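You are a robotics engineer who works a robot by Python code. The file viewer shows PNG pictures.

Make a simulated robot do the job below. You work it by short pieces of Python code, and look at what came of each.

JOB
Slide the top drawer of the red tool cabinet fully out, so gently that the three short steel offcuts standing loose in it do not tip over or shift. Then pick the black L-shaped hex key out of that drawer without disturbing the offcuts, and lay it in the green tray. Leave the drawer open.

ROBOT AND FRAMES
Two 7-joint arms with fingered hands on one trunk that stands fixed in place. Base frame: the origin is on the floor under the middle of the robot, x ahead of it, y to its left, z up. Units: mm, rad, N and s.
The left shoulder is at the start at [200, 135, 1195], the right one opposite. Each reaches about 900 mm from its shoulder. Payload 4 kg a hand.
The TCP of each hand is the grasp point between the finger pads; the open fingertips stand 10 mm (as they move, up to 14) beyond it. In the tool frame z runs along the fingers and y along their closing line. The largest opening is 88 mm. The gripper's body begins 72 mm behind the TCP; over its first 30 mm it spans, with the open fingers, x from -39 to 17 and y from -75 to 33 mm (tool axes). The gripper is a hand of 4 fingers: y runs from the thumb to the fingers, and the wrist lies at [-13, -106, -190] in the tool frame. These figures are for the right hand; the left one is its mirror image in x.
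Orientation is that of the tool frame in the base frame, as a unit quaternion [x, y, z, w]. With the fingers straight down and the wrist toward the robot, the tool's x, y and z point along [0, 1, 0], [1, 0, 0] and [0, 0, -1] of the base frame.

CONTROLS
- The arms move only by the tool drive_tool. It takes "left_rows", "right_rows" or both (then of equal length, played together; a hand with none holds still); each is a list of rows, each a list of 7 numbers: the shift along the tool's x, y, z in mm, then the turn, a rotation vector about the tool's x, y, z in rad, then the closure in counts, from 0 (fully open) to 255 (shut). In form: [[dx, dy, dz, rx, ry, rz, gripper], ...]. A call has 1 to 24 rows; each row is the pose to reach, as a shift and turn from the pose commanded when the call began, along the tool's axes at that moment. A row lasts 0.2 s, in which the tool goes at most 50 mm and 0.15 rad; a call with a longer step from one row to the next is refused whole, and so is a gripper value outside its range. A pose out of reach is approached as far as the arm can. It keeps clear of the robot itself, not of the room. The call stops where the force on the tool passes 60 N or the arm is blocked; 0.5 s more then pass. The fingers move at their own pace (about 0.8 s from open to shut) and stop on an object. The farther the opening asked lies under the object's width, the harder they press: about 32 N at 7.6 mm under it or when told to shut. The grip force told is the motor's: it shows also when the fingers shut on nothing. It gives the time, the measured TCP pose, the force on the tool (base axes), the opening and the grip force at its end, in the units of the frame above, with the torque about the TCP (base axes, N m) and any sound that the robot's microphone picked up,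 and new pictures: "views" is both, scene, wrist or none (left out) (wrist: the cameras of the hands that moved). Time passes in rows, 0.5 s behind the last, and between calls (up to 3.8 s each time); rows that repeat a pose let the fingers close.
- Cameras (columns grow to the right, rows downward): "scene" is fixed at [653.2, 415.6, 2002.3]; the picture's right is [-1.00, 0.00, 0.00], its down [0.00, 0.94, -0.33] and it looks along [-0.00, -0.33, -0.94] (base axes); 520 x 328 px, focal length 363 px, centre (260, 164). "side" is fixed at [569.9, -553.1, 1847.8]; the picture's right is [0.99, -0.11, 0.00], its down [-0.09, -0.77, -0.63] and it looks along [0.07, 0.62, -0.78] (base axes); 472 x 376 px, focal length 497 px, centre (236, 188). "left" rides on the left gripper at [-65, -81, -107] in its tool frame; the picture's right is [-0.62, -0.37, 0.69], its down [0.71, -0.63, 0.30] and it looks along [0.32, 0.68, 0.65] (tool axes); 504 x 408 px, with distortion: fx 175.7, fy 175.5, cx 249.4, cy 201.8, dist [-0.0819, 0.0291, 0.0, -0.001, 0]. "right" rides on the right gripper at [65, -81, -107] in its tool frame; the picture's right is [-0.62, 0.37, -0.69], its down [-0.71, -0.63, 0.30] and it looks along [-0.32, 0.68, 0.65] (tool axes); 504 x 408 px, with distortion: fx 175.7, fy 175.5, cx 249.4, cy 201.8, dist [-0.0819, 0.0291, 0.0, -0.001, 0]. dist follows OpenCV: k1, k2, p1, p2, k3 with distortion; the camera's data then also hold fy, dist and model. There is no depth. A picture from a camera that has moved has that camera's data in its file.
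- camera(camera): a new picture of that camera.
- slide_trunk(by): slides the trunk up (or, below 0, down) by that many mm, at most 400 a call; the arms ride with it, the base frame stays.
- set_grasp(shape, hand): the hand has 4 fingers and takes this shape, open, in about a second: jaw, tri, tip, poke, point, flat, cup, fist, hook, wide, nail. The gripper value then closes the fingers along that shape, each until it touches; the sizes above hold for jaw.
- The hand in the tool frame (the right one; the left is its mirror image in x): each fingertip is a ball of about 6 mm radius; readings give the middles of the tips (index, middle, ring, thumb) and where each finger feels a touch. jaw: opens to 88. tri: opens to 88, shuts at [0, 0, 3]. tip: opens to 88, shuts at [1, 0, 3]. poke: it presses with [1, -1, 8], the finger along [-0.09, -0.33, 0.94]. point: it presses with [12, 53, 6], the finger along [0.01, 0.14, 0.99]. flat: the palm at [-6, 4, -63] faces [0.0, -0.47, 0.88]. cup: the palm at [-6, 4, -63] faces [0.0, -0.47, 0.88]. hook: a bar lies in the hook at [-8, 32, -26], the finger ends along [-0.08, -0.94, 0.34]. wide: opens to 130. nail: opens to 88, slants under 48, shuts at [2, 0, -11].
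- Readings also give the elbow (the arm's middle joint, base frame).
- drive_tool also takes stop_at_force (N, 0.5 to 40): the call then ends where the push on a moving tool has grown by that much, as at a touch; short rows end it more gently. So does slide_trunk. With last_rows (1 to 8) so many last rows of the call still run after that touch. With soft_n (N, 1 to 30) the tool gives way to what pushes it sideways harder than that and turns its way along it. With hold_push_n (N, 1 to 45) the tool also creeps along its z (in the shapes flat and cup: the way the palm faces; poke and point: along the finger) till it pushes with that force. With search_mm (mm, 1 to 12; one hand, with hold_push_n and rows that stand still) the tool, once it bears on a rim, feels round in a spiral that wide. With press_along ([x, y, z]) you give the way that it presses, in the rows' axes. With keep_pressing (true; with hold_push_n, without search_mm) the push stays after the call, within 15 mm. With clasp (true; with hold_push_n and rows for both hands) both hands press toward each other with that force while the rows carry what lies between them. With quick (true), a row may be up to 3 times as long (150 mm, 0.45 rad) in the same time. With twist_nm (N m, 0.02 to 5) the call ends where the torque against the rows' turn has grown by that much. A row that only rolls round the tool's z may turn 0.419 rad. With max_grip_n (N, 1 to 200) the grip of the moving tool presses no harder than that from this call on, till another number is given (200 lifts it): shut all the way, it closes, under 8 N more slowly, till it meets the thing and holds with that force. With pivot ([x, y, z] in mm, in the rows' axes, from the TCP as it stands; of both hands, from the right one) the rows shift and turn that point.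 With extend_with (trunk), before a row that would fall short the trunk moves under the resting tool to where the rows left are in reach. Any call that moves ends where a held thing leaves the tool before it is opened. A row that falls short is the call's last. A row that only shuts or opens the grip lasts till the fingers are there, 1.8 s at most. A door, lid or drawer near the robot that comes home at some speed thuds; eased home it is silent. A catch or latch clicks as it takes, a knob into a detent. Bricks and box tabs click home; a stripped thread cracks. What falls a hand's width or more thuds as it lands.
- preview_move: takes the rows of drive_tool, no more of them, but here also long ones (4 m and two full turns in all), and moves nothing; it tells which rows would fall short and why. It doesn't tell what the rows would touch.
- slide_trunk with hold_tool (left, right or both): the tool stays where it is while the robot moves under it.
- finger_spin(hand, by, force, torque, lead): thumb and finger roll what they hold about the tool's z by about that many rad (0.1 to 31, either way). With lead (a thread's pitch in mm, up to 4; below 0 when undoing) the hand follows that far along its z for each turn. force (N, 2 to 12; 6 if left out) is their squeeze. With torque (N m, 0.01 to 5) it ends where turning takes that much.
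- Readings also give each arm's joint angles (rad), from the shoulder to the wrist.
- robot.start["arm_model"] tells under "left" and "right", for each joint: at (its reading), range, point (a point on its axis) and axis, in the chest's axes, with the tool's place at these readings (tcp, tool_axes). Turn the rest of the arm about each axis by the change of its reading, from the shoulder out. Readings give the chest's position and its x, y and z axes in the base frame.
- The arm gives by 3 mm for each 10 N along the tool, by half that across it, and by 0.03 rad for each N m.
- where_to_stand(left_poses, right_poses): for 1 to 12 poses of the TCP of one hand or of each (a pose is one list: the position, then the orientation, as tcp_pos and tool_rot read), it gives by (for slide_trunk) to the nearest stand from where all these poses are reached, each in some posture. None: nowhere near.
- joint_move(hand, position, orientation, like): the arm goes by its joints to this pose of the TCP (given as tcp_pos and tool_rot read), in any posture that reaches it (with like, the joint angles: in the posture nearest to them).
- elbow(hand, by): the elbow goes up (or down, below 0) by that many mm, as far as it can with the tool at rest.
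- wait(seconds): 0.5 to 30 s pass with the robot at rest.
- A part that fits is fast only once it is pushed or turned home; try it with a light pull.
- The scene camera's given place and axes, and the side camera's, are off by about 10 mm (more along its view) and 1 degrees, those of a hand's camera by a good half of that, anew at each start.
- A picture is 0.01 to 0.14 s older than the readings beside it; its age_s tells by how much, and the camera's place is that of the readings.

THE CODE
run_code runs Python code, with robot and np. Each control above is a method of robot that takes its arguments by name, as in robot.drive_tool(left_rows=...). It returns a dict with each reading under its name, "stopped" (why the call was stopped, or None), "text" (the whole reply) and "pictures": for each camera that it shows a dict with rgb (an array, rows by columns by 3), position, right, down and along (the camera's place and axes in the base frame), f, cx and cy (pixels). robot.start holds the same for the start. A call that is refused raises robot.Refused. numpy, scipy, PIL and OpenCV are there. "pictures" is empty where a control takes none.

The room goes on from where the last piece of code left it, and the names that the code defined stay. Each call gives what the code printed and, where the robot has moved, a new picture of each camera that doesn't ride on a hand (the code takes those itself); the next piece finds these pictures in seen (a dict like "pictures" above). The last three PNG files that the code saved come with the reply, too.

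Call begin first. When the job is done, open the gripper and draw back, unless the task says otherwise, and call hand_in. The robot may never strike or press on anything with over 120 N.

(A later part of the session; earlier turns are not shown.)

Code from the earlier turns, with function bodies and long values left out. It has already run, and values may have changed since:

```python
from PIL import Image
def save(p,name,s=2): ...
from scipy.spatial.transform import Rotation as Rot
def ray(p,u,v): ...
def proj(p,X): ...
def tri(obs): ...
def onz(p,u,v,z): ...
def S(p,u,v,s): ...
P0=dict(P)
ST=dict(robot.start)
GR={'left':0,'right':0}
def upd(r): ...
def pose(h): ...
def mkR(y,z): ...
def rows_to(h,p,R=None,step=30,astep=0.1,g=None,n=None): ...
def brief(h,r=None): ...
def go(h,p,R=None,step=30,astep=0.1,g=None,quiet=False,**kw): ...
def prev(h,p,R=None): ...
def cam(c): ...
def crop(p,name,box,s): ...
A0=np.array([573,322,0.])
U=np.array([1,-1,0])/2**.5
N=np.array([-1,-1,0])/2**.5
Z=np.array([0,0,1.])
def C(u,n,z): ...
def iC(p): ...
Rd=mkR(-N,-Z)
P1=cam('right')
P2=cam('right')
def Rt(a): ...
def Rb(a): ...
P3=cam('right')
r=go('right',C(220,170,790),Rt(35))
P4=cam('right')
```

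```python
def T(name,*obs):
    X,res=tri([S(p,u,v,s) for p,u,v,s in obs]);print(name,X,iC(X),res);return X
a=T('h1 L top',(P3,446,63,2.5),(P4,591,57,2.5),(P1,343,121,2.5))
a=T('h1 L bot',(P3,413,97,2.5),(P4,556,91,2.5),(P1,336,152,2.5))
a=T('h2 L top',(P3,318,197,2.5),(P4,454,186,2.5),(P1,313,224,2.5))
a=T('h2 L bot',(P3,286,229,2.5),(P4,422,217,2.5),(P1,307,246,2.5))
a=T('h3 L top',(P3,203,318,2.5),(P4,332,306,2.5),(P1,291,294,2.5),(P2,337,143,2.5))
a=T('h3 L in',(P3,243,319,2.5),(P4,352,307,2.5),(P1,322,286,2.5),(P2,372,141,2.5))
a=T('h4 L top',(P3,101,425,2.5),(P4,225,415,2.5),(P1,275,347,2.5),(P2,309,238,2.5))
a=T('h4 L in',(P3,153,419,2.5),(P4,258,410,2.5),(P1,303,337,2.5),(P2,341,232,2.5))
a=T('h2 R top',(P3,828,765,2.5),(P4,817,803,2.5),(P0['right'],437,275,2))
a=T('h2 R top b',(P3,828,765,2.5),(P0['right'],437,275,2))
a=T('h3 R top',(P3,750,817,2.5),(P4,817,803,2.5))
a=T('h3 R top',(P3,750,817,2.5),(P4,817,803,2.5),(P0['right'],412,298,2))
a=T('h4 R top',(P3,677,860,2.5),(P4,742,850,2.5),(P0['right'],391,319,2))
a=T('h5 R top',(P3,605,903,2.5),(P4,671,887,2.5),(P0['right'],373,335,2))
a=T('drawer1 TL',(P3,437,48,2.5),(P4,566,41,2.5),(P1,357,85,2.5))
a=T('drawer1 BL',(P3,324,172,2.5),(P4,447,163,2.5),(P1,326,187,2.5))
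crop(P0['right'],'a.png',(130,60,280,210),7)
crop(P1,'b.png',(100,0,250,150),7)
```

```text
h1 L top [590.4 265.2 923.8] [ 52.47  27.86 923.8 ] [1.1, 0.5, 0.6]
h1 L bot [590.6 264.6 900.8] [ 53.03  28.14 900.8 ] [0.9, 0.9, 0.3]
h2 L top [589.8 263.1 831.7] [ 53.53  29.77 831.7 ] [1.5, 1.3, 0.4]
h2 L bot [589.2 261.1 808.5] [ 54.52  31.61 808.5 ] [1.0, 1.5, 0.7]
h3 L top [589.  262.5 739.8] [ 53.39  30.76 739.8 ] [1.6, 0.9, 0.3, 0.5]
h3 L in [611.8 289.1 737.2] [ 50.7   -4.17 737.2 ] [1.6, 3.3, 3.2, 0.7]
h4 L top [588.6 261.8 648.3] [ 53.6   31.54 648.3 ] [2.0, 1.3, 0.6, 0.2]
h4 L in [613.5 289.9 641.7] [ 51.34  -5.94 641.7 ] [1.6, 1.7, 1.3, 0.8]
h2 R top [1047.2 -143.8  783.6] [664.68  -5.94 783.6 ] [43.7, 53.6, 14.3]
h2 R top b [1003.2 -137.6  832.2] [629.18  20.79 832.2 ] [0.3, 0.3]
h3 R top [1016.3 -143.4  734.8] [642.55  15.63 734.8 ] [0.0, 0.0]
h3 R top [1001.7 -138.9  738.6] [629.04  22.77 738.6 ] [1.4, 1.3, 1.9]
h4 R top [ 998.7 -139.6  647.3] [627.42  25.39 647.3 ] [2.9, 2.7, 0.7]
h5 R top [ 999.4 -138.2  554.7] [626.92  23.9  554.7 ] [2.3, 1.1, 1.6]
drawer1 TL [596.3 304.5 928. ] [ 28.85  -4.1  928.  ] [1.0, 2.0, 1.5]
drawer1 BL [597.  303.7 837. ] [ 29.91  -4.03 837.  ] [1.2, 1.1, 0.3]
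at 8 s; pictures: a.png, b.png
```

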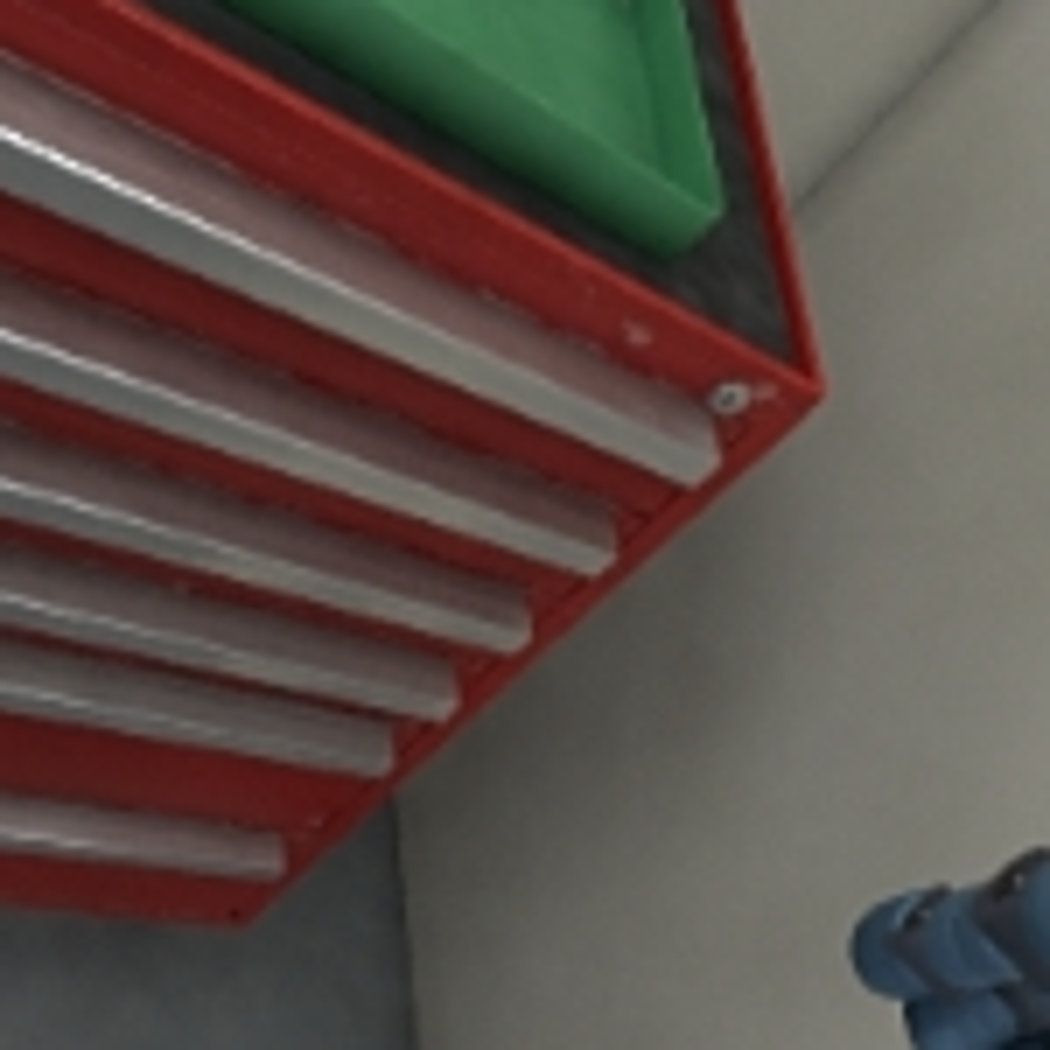

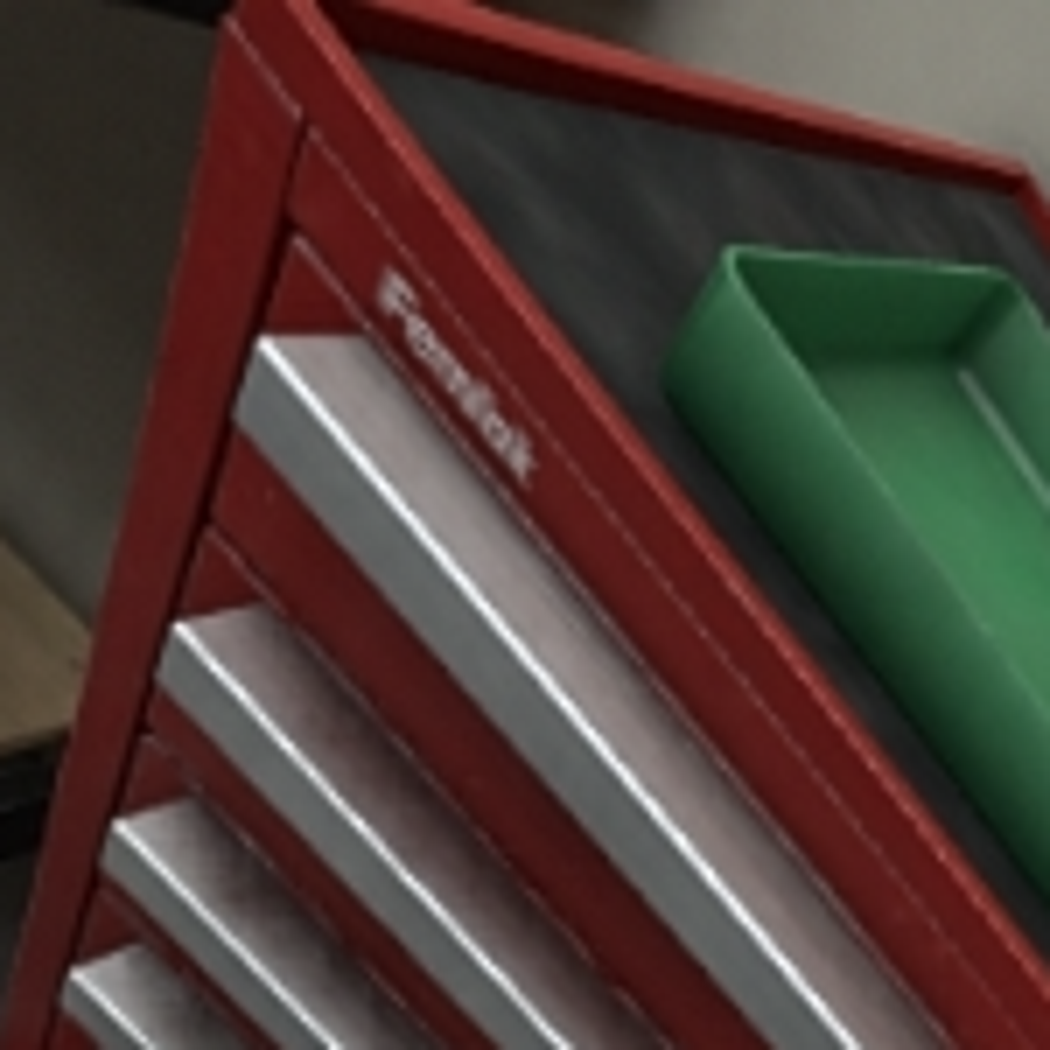

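```python
from scipy.optimize import least_squares
def adj(p,x):
    q=dict(p);M=np.stack([p['right'],p['down'],p['along']],1)
    u_,_,v_=np.linalg.svd(M);M=u_@v_
    M2=M@Rot.from_rotvec(x[3:6]).as_matrix()
    q['position']=np.array(p['position'])+M@x[:3];q['right'],q['down'],q['along']=M2.T
    return q
def px(u,v,s,o=(0,0)):return np.array([(u+.5)/s-.5+o[0],(v+.5)/s-.5+o[1]])
sc,sd,L,R0=P0['scene'],P0['side'],P0['left'],P0['right']
# cabinet model: origin(2), yaw, W, D, ztop, hu0, hn, hz, pitch, lip
def model(m):
    ox,oy,yaw,W,D,zt,hu,hn,hz,pit,lip=m
    u=np.array([np.cos(yaw),np.sin(yaw),0]);n=np.array([u[1],-u[0],0]);o=np.array([ox,oy,0])
    f=lambda a,b,c:o+a*u+b*n+c*Z
    d={'A':f(0,0,zt),'B':f(W,0,zt),'Cb':f(W,-D,zt),'Db':f(0,-D,zt)}
    for i in range(5):
        d[f'L{i+1}']=f(hu,hn,hz-i*pit);d[f'R{i+1}']=f(W-hu,hn,hz-i*pit)
        d[f'Lb{i+1}']=f(hu,hn,hz-i*pit-lip);d[f'Rb{i+1}']=f(W-hu,hn,hz-i*pit-lip)
        d[f'Li{i+1}']=f(hu,0,hz-i*pit)
    return d
OB=[('scene',sc,'A',px(896,774,3)),('scene',sc,'B',px(440,313,3)),('scene',sc,'Cb',px(79,607,3)),('scene',sc,'R1',px(503,339,3)),
('side',sd,'A',px(610,390,3)),('side',sd,'B',px(1398,848,3)),('side',sd,'Db',px(917,129,3)),('side',sd,'L1',px(628,480,3)),('side',sd,'R1',px(1281,876,3)),('side',sd,'L2',px(632,550,3)),('side',sd,'L3',px(636,612,3)),('side',sd,'L4',px(640,669,3)),('side',sd,'L5',px(644,721,3)),('side',sd,'R2',px(1243,935,3)),('side',sd,'R3',px(1211,986,3)),
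('left',L,'A',px(679,540,2)),('left',L,'B',px(687,89,2)),('left',L,'L1',px(725,499,2)),('left',L,'R1',px(720,119,2)),('left',L,'L2',px(742,509,2)),('left',L,'L3',px(755,515,2)),
('right',R0,'B',px(826,388,7,(130,60))),('right',R0,'R1',px(720,458,7,(130,60))),('right',R0,'R2',px(616,552,7,(130,60))),('right',R0,'R3',px(532,630,7,(130,60))),('right',R0,'R4',px(459,698,7,(130,60))),('right',R0,'R5',px(393,757,7,(130,60))),
('right',P1,'L1',px(260,338,7,(100,0))),('right',P1,'Lb1',px(235,417,7,(100,0))),('right',P1,'Li1',px(362,336,7,(100,0))),('right',P1,'L2',px(176,622,7,(100,0))),('right',P1,'L3',px(114,820,7,(100,0))),('right',P1,'L4',px(70,970,7,(100,0))),('right',P1,'Db',px(1024,163,7,(100,0))),
('right',P2,'L3',px(337,143,2.5)),('right',P2,'L4',px(309,238,2.5)),('right',P2,'L5',px(290,306,2.5)),('right',P2,'Li3',px(372,141,2.5)),('right',P2,'Li4',px(341,232,2.5)),
('right',P3,'L1',px(446,63,2.5)),('right',P3,'Lb1',px(413,97,2.5)),('right',P3,'L2',px(318,197,2.5)),('right',P3,'L3',px(203,318,2.5)),('right',P3,'L4',px(101,425,2.5)),('right',P3,'Li4',px(153,419,2.5)),('right',P3,'R2',px(828,765,2.5)),('right',P3,'R3',px(750,817,2.5)),('right',P3,'R4',px(677,860,2.5)),('right',P3,'R5',px(605,903,2.5)),
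('right',P4,'L1',px(591,57,2.5)),('right',P4,'Lb1',px(556,91,2.5)),('right',P4,'L2',px(454,186,2.5)),('right',P4,'L3',px(332,306,2.5)),('right',P4,'L4',px(225,415,2.5)),('right',P4,'L5',px(131,511,2.5)),('right',P4,'R3',px(817,803,2.5)),('right',P4,'R4',px(742,850,2.5)),('right',P4,'R5',px(671,887,2.5))]
CN=['scene','side','left','right']
def resf(x):
    d=model(x[:11]);out=[]
    for c,p,k,uv in OB:
        i=CN.index(c);out+=list((proj(adj(p,x[11+6*i:17+6*i]),d[k])[0]-uv)/0.7)
    for i,c in enumerate(CN):
        s=1 if i<2 else .55
        out+=list(x[11+6*i:14+6*i]/(np.array([7,7,14])*s))+list(x[14+6*i:17+6*i]/(0.012*s))
    return np.array(out)
x0=np.r_[573,322,-np.pi/4,680,460,970,53,33,923,92,23,np.zeros(24)]
sol=least_squares(resf,x0,x_scale='jac',loss='soft_l1');x=sol.x
print(x[:11],np.degrees(x[2]));
for i,c in enumerate(CN):print(c,x[11+6*i:14+6*i],np.degrees(x[14+6*i:17+6*i]))
rr=resf(x)[:2*len(OB)].reshape(-1,2)*.7
print([(o[0],o[2],r.round(1).tolist()) for o,r in zip(OB,rr) if np.abs(r).max()>1.2], rr.std())
CAL={c:x[11+6*i:17+6*i] for i,c in enumerate(CN)}
print(model(x[:11])['L1'],model(x[:11])['R1'])
sca,sda=adj(sc,CAL['scene']),adj(sd,CAL['side'])
print('trunk tray',tri([S(sca,1158,238,3),S(sda,205,1080,3)]))
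print('blue',tri([S(sca,1187,228,3),S(sda,150,1040,3)]))
print('bench',tri([S(sca,1160,780,3),S(sda,312,482,3)]))
```

```text
[581.06 323.96  -0.78 674.59 458.44 972.35  47.51  33.23 928.59  93.38  22.74] -44.72267956546461
scene [-1.16 -1.76  1.98] [-0.22 -1.93 -0.29]
side [-1.45  3.16 -1.2 ] [-0.48 -0.17 -0.17]
left [-0.69 -1.94 -0.7 ] [ 0.22  0.17 -0.01]
right [ 2.46 -0.51 -1.77] [0.14 0.25 0.2 ]
[('side', 'B', [-1.4, 0.6]), ('right', 'R4', [0.2, -1.3])] 0.4927785922245288
[591.44 266.92 928.59] [1003.23 -140.91  928.59]
trunk tray (array([ 304.9, -225.6,  994.9]), [8.3, 8.3])
blue (array([ 285.4, -214. , 1031.6]), [6.2, 6.2])
bench (array([321.6, 320.8, 896.2]), [2.5, 2.5])
at 8 s; pictures: none, as the robot has not moved
```

```python
yaw=x[2];A0=np.array([x[0],x[1],0]);U=np.array([np.cos(yaw),np.sin(yaw),0]);N=np.array([U[1],-U[0],0])
AM=robot.start['arm_model']
def fk(h,q,chest=None):
    m=AM[h];chest=np.array(ST['chest position'] if chest is None else chest)
    Rm=np.eye(3);t=np.zeros(3);pts=[]
    for i in range(7):
        a=np.array(m['axis'][i]);a=a/np.linalg.norm(a);p=np.array(m['point'][i])
        pts.append(Rm@p+t+chest)
        Ri=Rot.from_rotvec(a*(q[i]-m['at'][i])).as_matrix()
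        t=Rm@(p-Ri@p)+t;Rm=Rm@Ri
    return Rm@np.array(m['tcp'])+t+chest,Rot.from_matrix(Rm@np.array(m['tool_axes']).T),np.array(pts)
p,R_,pts=fk('right',ST['right_joint angles']);print(p,R_.as_quat(),pose('right')[0],pts)
def ik(h,p,R,q0,w=0.3,chest=None):
    rg=np.array(AM[h]['range']);mid=rg.mean(1);half=(rg[:,1]-rg[:,0])/2
    def f(q):
        pp,RR,_=fk(h,q,chest)
        return np.r_[pp-p,300*(RR.inv()*R).as_rotvec(),w*((q-mid)/half)**3*3]
    s=least_squares(f,np.clip(q0,rg[:,0]+.01,rg[:,1]-.01),bounds=(rg[:,0],rg[:,1]),max_nfev=60)
    return s.x,np.linalg.norm(s.fun[:6])
rng=np.random.default_rng(0)
def allik(h,p,R,n=14,chest=None):
    rg=np.array(AM[h]['range']);out=[]
    for i in range(n):
        q,e=ik(h,p,R,rng.uniform(rg[:,0],rg[:,1])*.8,chest=chest)
        if e<2 and all(np.abs(q-o).max()>.5 for o in out):out.append(q)
    return out
for q in allik('right',C(337,150,915),Rb(0)):
    print('sol',q,fk('right',q)[2][3])
    for n in (20,200,330,450):
        q2,e=ik('right',C(337,n,915),Rb(0),q);print('   ',n,q2,round(e,1),fk('right',q2)[2][3])
```

```text
[607.29  46.4  790.79] [0.37 0.88 0.28 0.12] [609.2  46.7 790. ] [[ 199.4  -135.9  1042.1 ]
 [ 199.26 -135.86 1192.1 ]
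 [ 294.98  -86.02 1198.77]
 [ 525.14   21.78 1178.72]
 [ 531.54   -9.67 1074.78]
 [ 476.84 -100.27  885.02]
 [ 524.21  -53.45  863.59]]
sol [ 0.21  1.07  0.21  2.08  2.34  0.78 -0.15] [ 526.22 -199.   1334.79]
    20 [-0.19  1.12 -0.02  1.71  2.34  0.7   0.29] 0.0 [ 534.12  -71.97 1314.67]
    200 [ 0.19  1.04  0.06  2.18  2.27  0.93 -0.12] 0.0 [ 523.37 -197.2  1341.9 ]
    330 [ 0.64  1.06  0.13  2.36  2.02  0.9  -0.37] 0.0 [ 468.01 -331.18 1336.63]
    450 [ 1.01  1.06  0.07  2.38  1.62  0.85 -0.37] 0.0 [ 377.65 -415.92 1337.08]
sol [ 0.97  1.69  1.13  2.08 -2.65  0.48 -2.21] [ 428.21 -410.46 1133.31]
    20 [ 0.59  1.64  1.14  1.71 -2.56  0.4  -2.09] 0.0 [ 516.16 -306.99 1152.66]
    200 [ 1.12  1.69  1.09  2.18 -2.65  0.46 -2.28] 0.0 [ 384.02 -441.62 1131.58]
    330 [ 1.49  1.59  0.95  2.36 -2.59  0.29 -2.52] 0.0 [ 256.76 -492.35 1162.13]
    450 [ 1.72  1.36  0.75  2.38 -2.53 -0.07 -2.72] 0.0 [ 170.49 -493.58 1242.12]
sol [ 0.58  1.21  0.62  2.08 -0.58 -0.52  2.48] [ 502.75 -307.86 1289.95]
    20 [ 0.49  1.46  0.94  1.71  0.18 -0.31  1.66] 0.0 [ 532.06 -277.96 1209.78]
    200 [ 0.88  1.36  0.81  2.18 -0.34 -0.42  1.97] 0.0 [ 447.52 -394.52 1244.44]
    330 [ 1.23  1.31  0.7   2.36 -0.76 -0.35  2.11] 0.1 [ 340.24 -462.94 1258.66]
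    450 [ 1.05  1.06  0.1   2.38 -1.53 -0.81  2.77] 0.0 [ 368.14 -422.19 1336.21]
sol [-0.55  1.24 -0.66  2.08 -0.73 -1.36 -2.64] [ 508.77   28.63 1283.61]
    20 [-0.75  1.37 -0.8   1.71 -0.66 -1.16 -2.25] 0.0 [ 478.23   89.99 1241.  ]
    200 [-0.61  1.35 -0.8   2.18 -0.71 -1.58 -2.62] 0.0 [ 507.92   45.63 1247.  ]
    330 [-0.28  1.37 -0.76  2.36 -0.94 -1.79 -3.  ] 0.0 [ 550.84  -62.79 1239.91]
    450 [-0.15  1.56 -0.98  2.35 -1.09 -2.01 -3.  ] 44.6 [ 560.38 -111.41 1176.77]
sol [ 0.82  1.44  0.91  2.08 -0.05 -0.4   1.7 ] [ 467.63 -377.97 1217.34]
    20 [ 0.49  1.46  0.94  1.71  0.18 -0.31  1.66] 0.0 [ 532.06 -277.96 1209.78]
    200 [ 0.95  1.43  0.89  2.18 -0.13 -0.4   1.7 ] 0.0 [ 432.63 -411.65 1219.58]
    330 [ 1.33  1.4   0.8   2.36 -0.4  -0.26  1.69] 0.0 [ 310.15 -478.92 1228.17]
    450 [ 1.21  1.09  0.26  2.38 -1.57 -0.65  2.76] 0.0 [ 326.71 -446.39 1328.52]
at 8 s; pictures: none, as the robot has not moved
```

```python
r=go('right',C(320,260,900),Rt(15))
r=go('right',C(337,280,980),Rd)
print(ST['right_joint angles'])
q,e=ik('right',C(337,260,960),Rb(0),np.array([0.4,1.05,0.1,2.2,2.2,0.9,-0.2]));print(q,e)
r=upd(robot.joint_move(hand='right',position=list(C(337,260,960)),orientation=list(Rb(0).as_quat()),like=list(q)))
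brief('right');print(ST['right_joint angles'],ST['chest position'])
P5=cam('right');save(P5,'a.png',2.5)
```

```text
t 9.2 right pos [624.9, -85.8, 901.9] rot [0.38, 0.916, 0.118, 0.049] F [-0.3, -0.8, -0.4] T [-0.02, 0.0, 0.0] w 87.6 gf 0.0 stopped None
t 11.0 right pos [623.3, -110.7, 978.0] rot [0.381, 0.924, 0.0, 0.003] F [0.1, 0.8, -0.3] T [0.0, -0.02, 0.0] w 87.6 gf 0.0 stopped None
[-0.621, 0.93, -0.97, 2.253, 1.908, 1.189, -2.457]
[ 0.37  0.92  0.08  2.34  2.14  0.93 -0.17] 0.003942152000270027
t 14.1 right pos [637.1, -96.7, 960.5] rot [-0.653, 0.271, -0.269, 0.654] F [-0.3, -0.1, -0.5] T [0.02, 0.02, 0.0] w 87.6 gf 0.1 stopped None
[0.347, 0.904, 0.059, 2.353, 2.138, 0.942, -0.152] [201.4, 0.4, 1194.6]
at 14 s; pictures: scene, side, a.png
```

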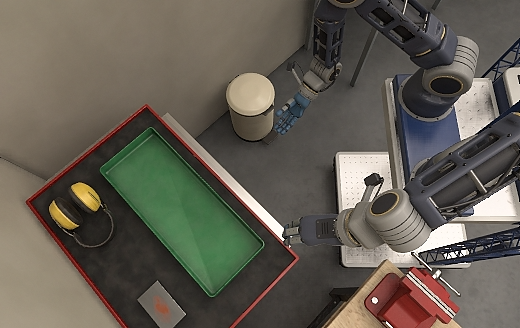

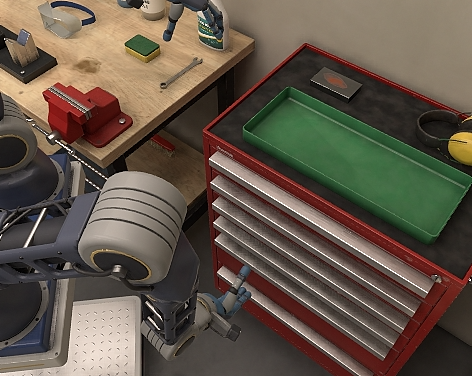

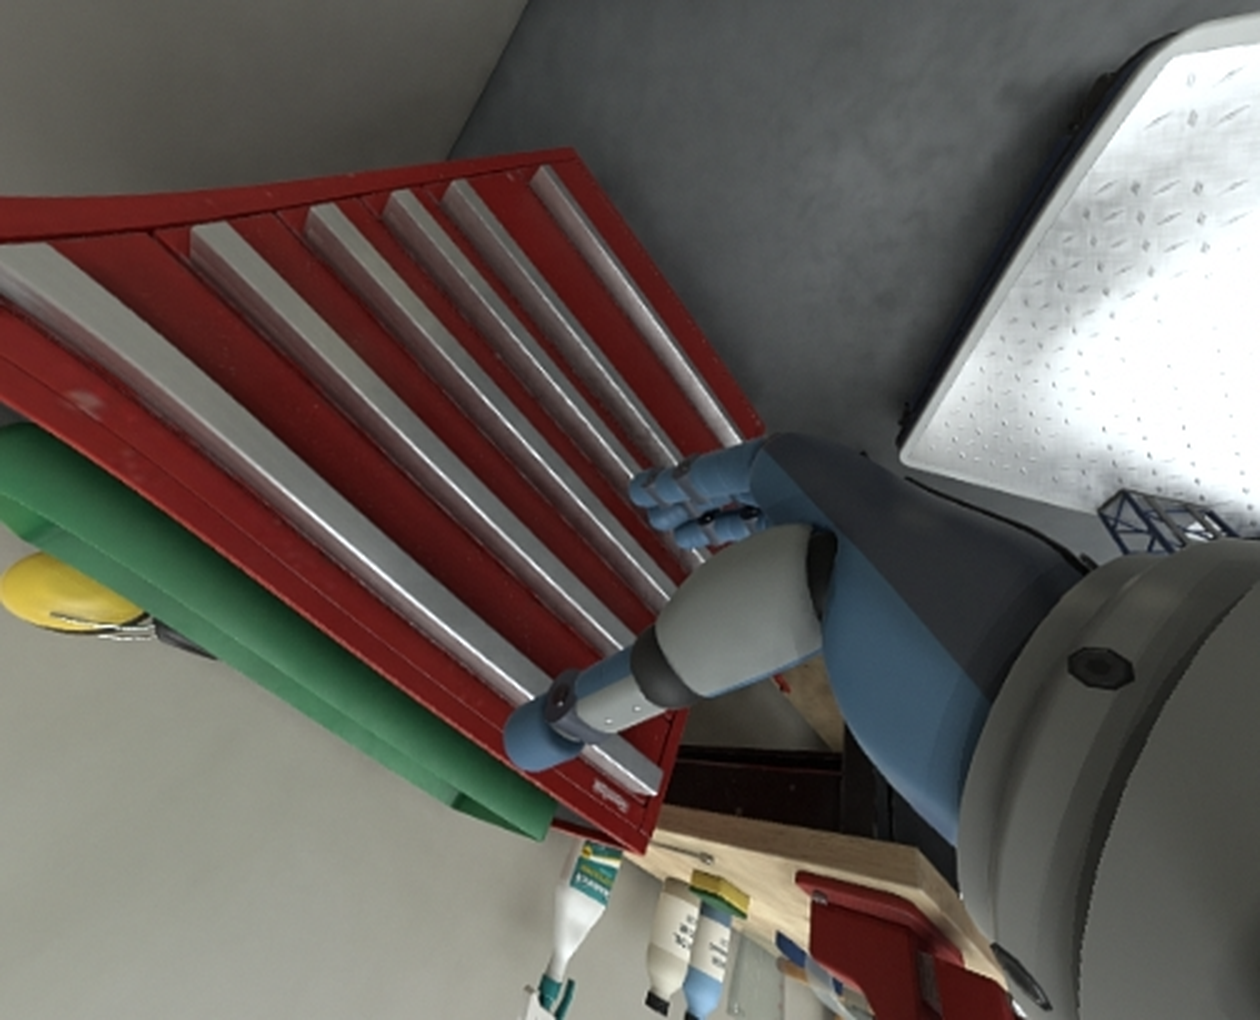

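```python
OB+=[('right',P5,k,px(u,v,2.5)) for k,u,v in [('R2',191,227),('R3',307,209),('R4',385,196),('R5',445,185),('Rb2',227,222),('Rb1',47,243),('L1',657,796),('Lb1',662,768),('A',647,853)]]
sol=least_squares(resf,x,x_scale='jac',loss='soft_l1');x=sol.x
print(x[:11],np.degrees(x[2]));
for i,c in enumerate(CN):print(c,x[11+6*i:14+6*i],np.degrees(x[14+6*i:17+6*i]))
rr=resf(x)[:2*len(OB)].reshape(-1,2)*.7
print([(o[0],o[2],r.round(1).tolist()) for o,r in zip(OB,rr) if np.abs(r).max()>1.2], rr.std())
CAL={c:x[11+6*i:17+6*i] for i,c in enumerate(CN)}
yaw=x[2];A0=np.array([x[0],x[1],0]);U=np.array([np.cos(yaw),np.sin(yaw),0]);N=np.array([U[1],-U[0],0])
def grip(h,g,n=3,**kw):
    GR[h]=g
    return upd(robot.drive_tool(**{h+'_rows':[[0,0,0,0,0,0,g]]*n},**kw))
ims=[]
for g in (110,180,255):
    r=grip('right',g);print(g,r['right_gripper_width'],r['right_fingertips']);ims.append(cam('right')['rgb'][130:330,180:380])
save({'rgb':np.hstack(ims)},'a.png',3)
```

```text
[580.83 323.9   -0.78 677.53 461.06 968.9   48.19  33.72 926.25  93.39  23.31] -44.6966262671043
scene [-0.94 -1.68  0.44] [-0.22 -1.94 -0.32]
side [-1.06  5.34 -3.28] [-0.48 -0.17 -0.17]
left [ 0.38 -2.01 -0.12] [ 0.19  0.22 -0.04]
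right [ 0.17  1.69 -2.09] [0.12 0.42 0.24]
[('side', 'B', [-1.2, 0.9]), ('right', 'L4', [-1.7, -0.6]), ('right', 'Li4', [0.0, -1.3]), ('right', 'R4', [0.4, -1.5]), ('right', 'R4', [1.8, -1.0]), ('right', 'R5', [1.8, -1.0]), ('right', 'L1', [-0.6, -1.3])] 0.5763536224634649
110 50.1 [[5.1, 30.7, 3.1], [-8.8, 30.6, 4.1], [-23.4, 31.6, 0.4], [-0.1, -31.8, 3.2]]
180 26.5 [[5.7, 19.1, 3.1], [-7.7, 19.2, 2.5], [-22.8, 19.2, -0.3], [-1.1, -19.9, 1.3]]
255 0.2 [[5.5, -1.9, 2.2], [-9.0, 0.5, 3.2], [-22.6, 1.6, 1.6], [-0.8, 1.5, 0.0]]
at 19 s; pictures: scene, side, a.png
```

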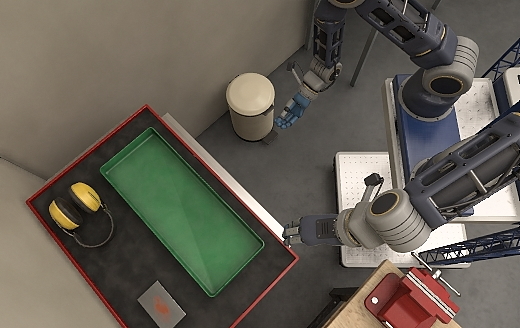

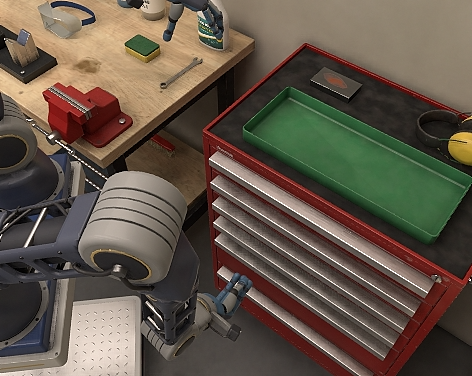

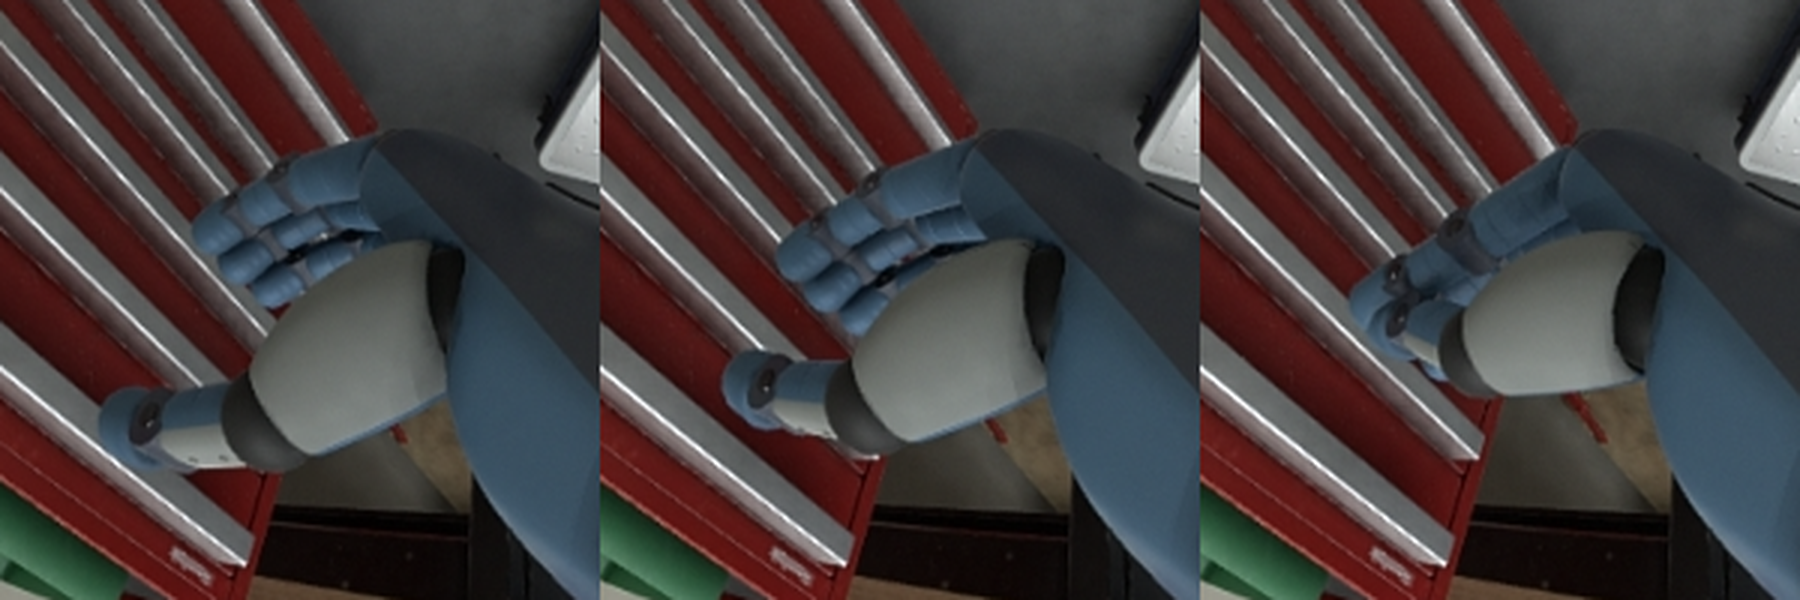

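```python
def probe(h,d,dist,f=2.0,step=1.5,**kw):
    p0,R0=pose(h);dl=R0.inv().apply(np.array(d,float));n=min(24,int(np.ceil(dist/step)))
    rows=[[*map(float,dl*dist*(i+1)/n),0,0,0,GR[h]] for i in range(n)]
    r=upd(robot.drive_tool(**{h+'_rows':rows},stop_at_force=f,**kw));brief(h,r);print('   cab',iC(pose(h)[0]))
    return r
def tips(h):
    p,R=pose(h);return p+R.apply(np.array(ST[h+'_fingertips']))
for u in (520,180):
    go('right',C(u,100,914),Rb(0))
    go('right',C(u,58,914),Rb(0),step=10)
    r=probe('right',-N,24,2.0,1.0)
    print([iC(t) for t in tips('right')],{k:v for k,v in r.items() if 'touch' in k or 'sound' in k})
    go('right',C(u,90,914),Rb(0),step=10)
print(r['text'])
```

```text
t 21.8 right pos [880.2, -114.4, 913.5] rot [0.654, -0.27, 0.269, -0.653] F [0.6, 0.1, 0.1] T [0.01, 0.01, 0.03] w 0.2 gf 31.9 stopped None
t 23.9 right pos [909.8, -83.4, 914.7] rot [-0.653, 0.268, -0.271, 0.654] F [0.2, 0.1, 0.1] T [-0.01, 0.0, 0.02] w 0.2 gf 32.0 stopped None
t 27.1 right pos [919.1, -76.0, 915.2] rot [-0.653, 0.267, -0.271, 0.655] F [-1.0, -0.6, -0.7] T [-0.01, 0.0, 0.03] w 0.2 gf 31.9 stopped stopped in row 13 (right hand): the force on the tool changed by as much as was asked; the commanded pose now lies on the row's line, as far along as the tool got
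   cab [521.73  46.34 915.2 ]
[array([526.32,  45.16, 918.02]), array([512.33,  43.94, 915.17]), array([499.14,  44.73, 913.51]), array([521.26,  50.21, 908.08])] {}
t 28.5 right pos [885.7, -104.2, 914.5] rot [0.654, -0.27, 0.269, -0.653] F [0.4, 0.3, -0.5] T [-0.01, 0.06, -0.02] w 0.2 gf 31.8 stopped None
t 31.2 right pos [637.5, 122.2, 915.2] rot [0.655, -0.27, 0.269, -0.653] F [0.4, -0.3, 0.1] T [0.01, -0.01, 0.03] w 0.2 gf 31.9 stopped None
t 32.6 right pos [668.0, 158.6, 912.0] rot [-0.655, 0.266, -0.266, 0.655] F [0.5, 0.0, 0.5] T [0.01, -0.02, -0.01] w 0.2 gf 32.7 stopped None
t 36.1 right pos [676.5, 166.1, 911.8] rot [-0.655, 0.266, -0.267, 0.655] F [1.1, -1.9, -0.1] T [0.01, -0.01, 0.03] w 0.2 gf 32.3 stopped stopped in row 15 (right hand): the force on the tool changed by as much as was asked; the commanded pose now lies on the row's line, as far along as the tool got
   cab [179.    44.88 911.8 ]
[array([183.58,  43.65, 914.61]), array([169.58,  42.55, 911.79]), array([156.39,  43.44, 910.17]), array([178.53,  48.78, 904.7 ])] {}
t 37.4 right pos [645.6, 134.5, 914.8] rot [-0.653, 0.27, -0.271, 0.653] F [0.0, 1.1, -0.6] T [0.02, 0.0, 0.01] w 0.2 gf 31.6 stopped None
time_s: 36.1
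left_tcp_pos: [577.3, 294.6, 1262.2]
left_tool_rot: [0.707, 0.707, -0.001, -0.001]
left_force: [0.0, 0.4, 0.7]
left_wrist_torque: [0.0, -0.02, -0.01]
left_gripper_width: 87.7
left_grasp_force: 0.0
left_shape: jaw
left_fingertips: [[-4.1, 49.4, 1.9], [8.8, 50.2, 2.9], [22.8, 50.3, 0.6], [-0.4, -50.0, 1.0]]
left_joint angles: [0.469, -0.061, -0.094, 2.072, 0.557, 0.642, -0.934]
left_elbow: [212.9, 145.7, 1556.1]
right_tcp_pos: [676.5, 166.1, 911.8]
right_tool_rot: [-0.655, 0.266, -0.267, 0.655]
right_force: [1.1, -1.9, -0.1]
right_wrist_torque: [0.01, -0.01, 0.03]
right_gripper_width: 0.2
right_grasp_force: 32.3
right_shape: jaw
right_fingertips: [[4.6, -2.8, 1.2], [-9.4, 0.0, 2.4], [-22.6, 1.6, 1.6], [-0.5, 7.1, -3.9]]
right_joint angles: [-0.332, 1.07, 0.168, 2.063, 2.868, 0.866, -0.175]
right_elbow: [513.7, -22.3, 1333.2]
right joints allow a turn about the tool's z of: [3.84, 0.0]
trunk travel left (down, up): [-649.0, 121.0]
chest position: [201.0, 0.5, 1193.7]
chest axes: [[1.0, 0.0, -0.0014], [0.0, 1.0, -0.0003], [0.0014, 0.0003, 1.0]]
stopped in row 15 (right hand): the force on the tool changed by as much as was asked; the commanded pose now lies on the row's line, as far along as the tool got
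at 37 s; pictures: scene, side
```

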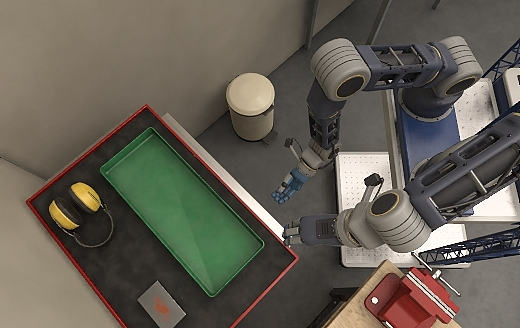

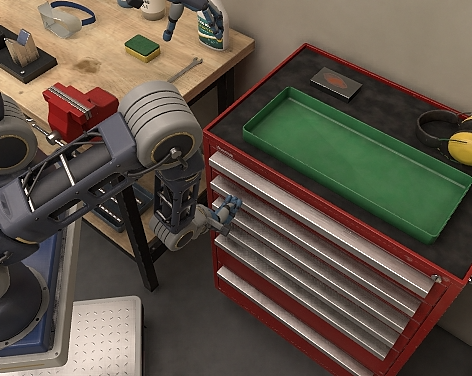

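```python
A0=A0+N*2.5
yaw=np.radians(-44.85);U=np.array([np.cos(yaw),np.sin(yaw),0]);N=np.array([U[1],-U[0],0])
grip('right',60)
go('right',C(345,90,914),Rb(0))
grip('right',100)
print(ST['right_fingertips'],ST['right_gripper_width'])
go('right',C(345,48,914),Rb(0),step=10)
probe('right',-N,28,3,2)
P6=cam('right');save(P6,'a.png',2.5)
save(cam('left'),'b.png',2.5)
```

```text
t 40.7 right pos [761.1, 14.9, 913.2] rot [-0.654, 0.268, -0.267, 0.655] F [-0.1, 0.7, 0.1] T [0.0, -0.06, -0.02] w 67.1 gf 0.2 stopped None
[[5.2, 32.6, 3.3], [-8.2, 33.1, 4.0], [-22.4, 34.1, -1.2], [0.0, -33.2, 3.7]] 53.5
t 43.1 right pos [788.5, 45.9, 914.1] rot [0.653, -0.271, 0.269, -0.653] F [0.5, 0.2, -0.1] T [0.0, 0.01, 0.01] w 53.5 gf 0.0 stopped None
t 46.2 right pos [809.6, 64.4, 914.5] rot [0.654, -0.271, 0.269, -0.653] F [0.2, -0.5, 0.0] T [0.0, 0.0, -0.03] w 53.5 gf 0.1 stopped None
   cab [345.2   20.13 914.5 ]
at 46 s; pictures: scene, side, a.png, b.png
```

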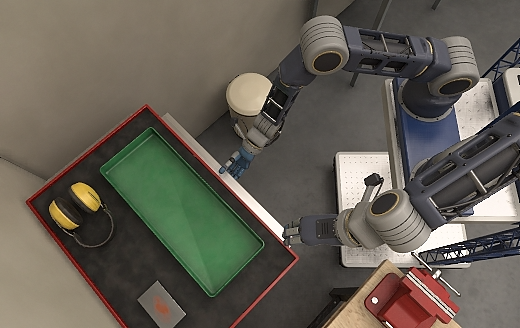

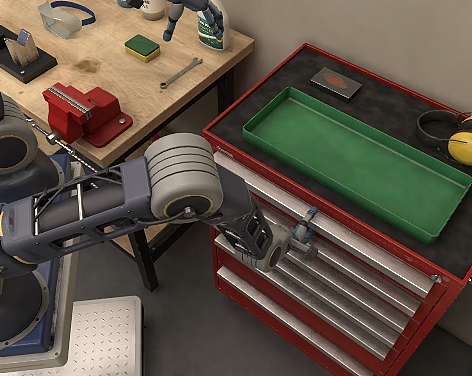

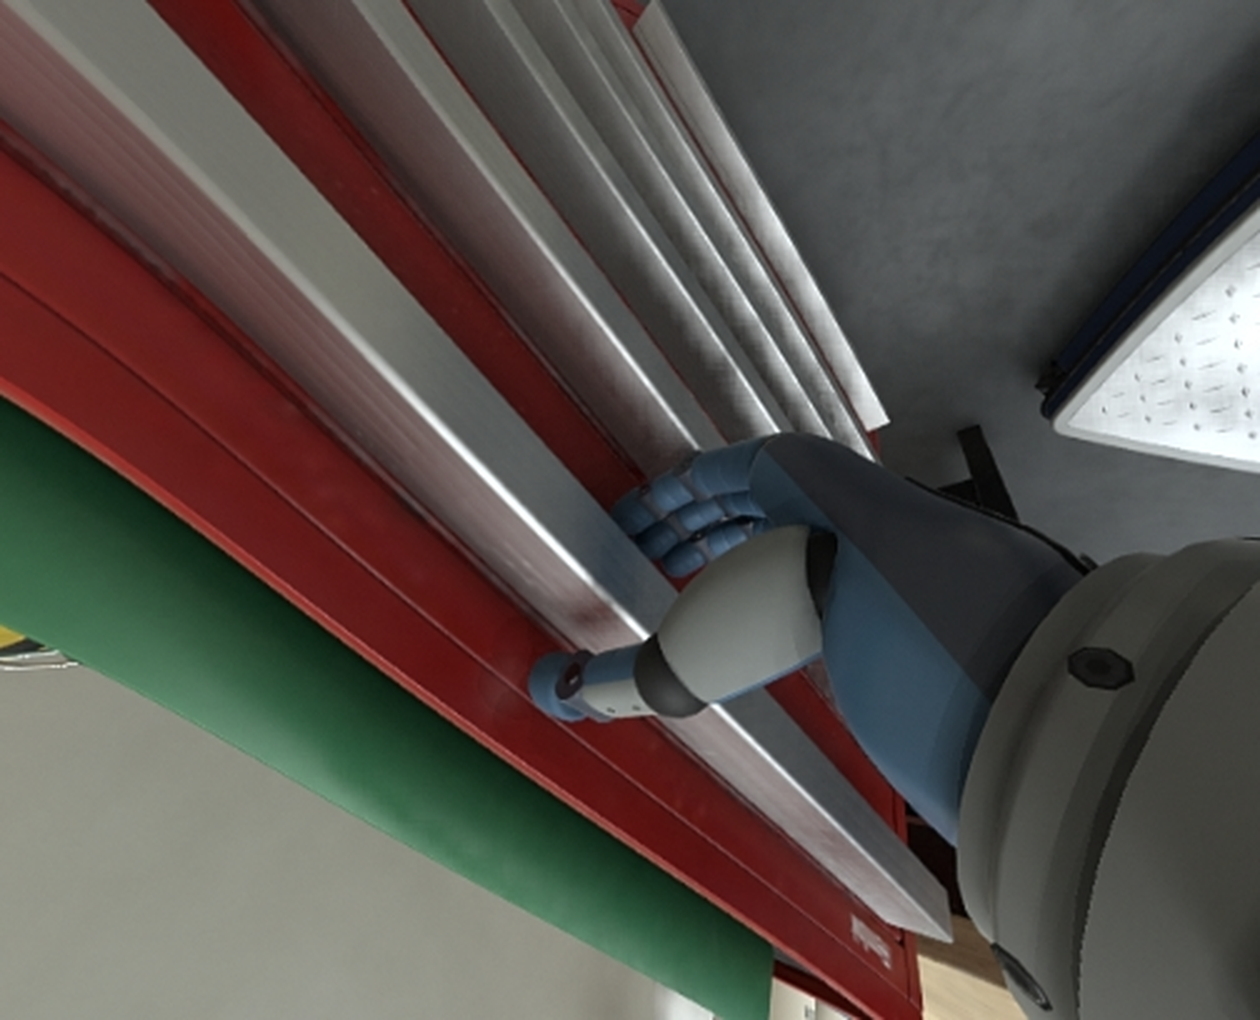

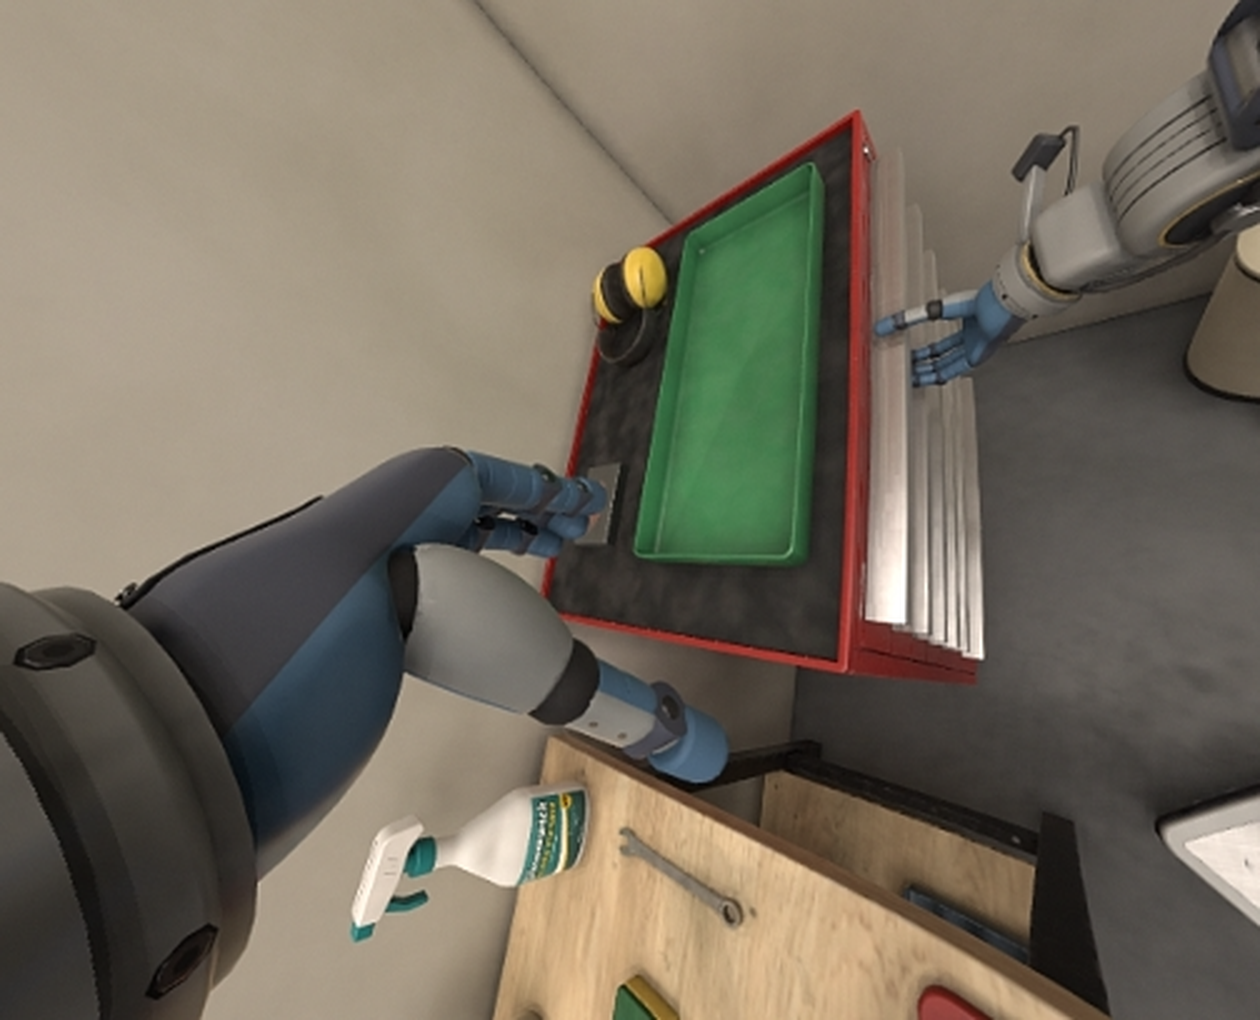

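```python
r=probe('right',-Z,24,2.5,1.0);print([iC(t) for t in tips('right')]);print([l for l in r['text'].split('\n') if 'touch' in l or 'feel' in l])
go('right',C(345,20,914),Rb(0),step=5)
r=probe('right',Z,24,2.5,1.0);print([iC(t) for t in tips('right')]);print([l for l in r['text'].split('\n') if 'touch' in l or 'feel' in l])
print(list(r.keys()))
save(cam('right'),'a.png',2.5)
go('right',C(345,20,914),Rb(0),step=5)
```

```text
t 50.8 right pos [809.0, 64.8, 897.0] rot [-0.653, 0.271, -0.269, 0.654] F [-0.6, -0.1, 2.6] T [0.03, 0.0, 0.0] w 53.6 gf 0.0 stopped stopped in row 20 (right hand): the force on the tool changed by as much as was asked; the commanded pose now lies on the row's line, as far along as the tool got
   cab [344.49  20.27 897.  ]
[array([349.59,  16.97, 864.38]), array([336.19,  16.26, 863.93]), array([321.98,  21.45, 862.97]), array([344.1 ,  18.18, 932.8 ])]
['right_touch: [-, -, -, [0.1, -30.7, 2.0]]']
t 52.1 right pos [810.2, 65.9, 913.0] rot [-0.653, 0.268, -0.273, 0.654] F [0.6, 0.9, -0.5] T [0.0, 0.02, -0.01] w 51.7 gf 0.0 stopped None
t 57.4 right pos [808.8, 64.4, 937.1] rot [-0.653, 0.269, -0.272, 0.654] F [0.4, -0.5, -1.3] T [0.0, 0.0, 0.05] w 54.5 gf 0.1 stopped None
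   cab [344.63  20.7  937.1 ]
[array([349.45,  16.51, 902.73]), array([336.55,  16.58, 903.98]), array([322.34,  21.75, 902.92]), array([344.42,  18.29, 969.41])]
['right_touch: [[6.3, 32.2, -12.3], -, -, -]']
['stopped', 'text', 'time_s', 'left_tcp_pos', 'left_tool_rot', 'left_force', 'left_wrist_torque', 'left_gripper_width', 'left_grasp_force', 'left_shape', 'left_fingertips', 'left_joint angles', 'left_elbow', 'right_tcp_pos', 'right_tool_rot', 'right_force', 'right_wrist_torque', 'right_gripper_width', 'right_grasp_force', 'right_shape', 'right_fingertips', 'right_touch', 'right_joint angles', 'right_elbow', "right joints allow a turn about the tool's z of", 'trunk travel left (down, up)', 'chest position', 'chest axes', 'pictures']
t 58.8 right pos [810.7, 64.7, 914.0] rot [0.655, -0.27, 0.267, -0.653] F [0.1, 0.4, 0.8] T [-0.01, 0.0, -0.02] w 52.8 gf 0.0 stopped None
at 59 s; pictures: scene, side, a.png
```

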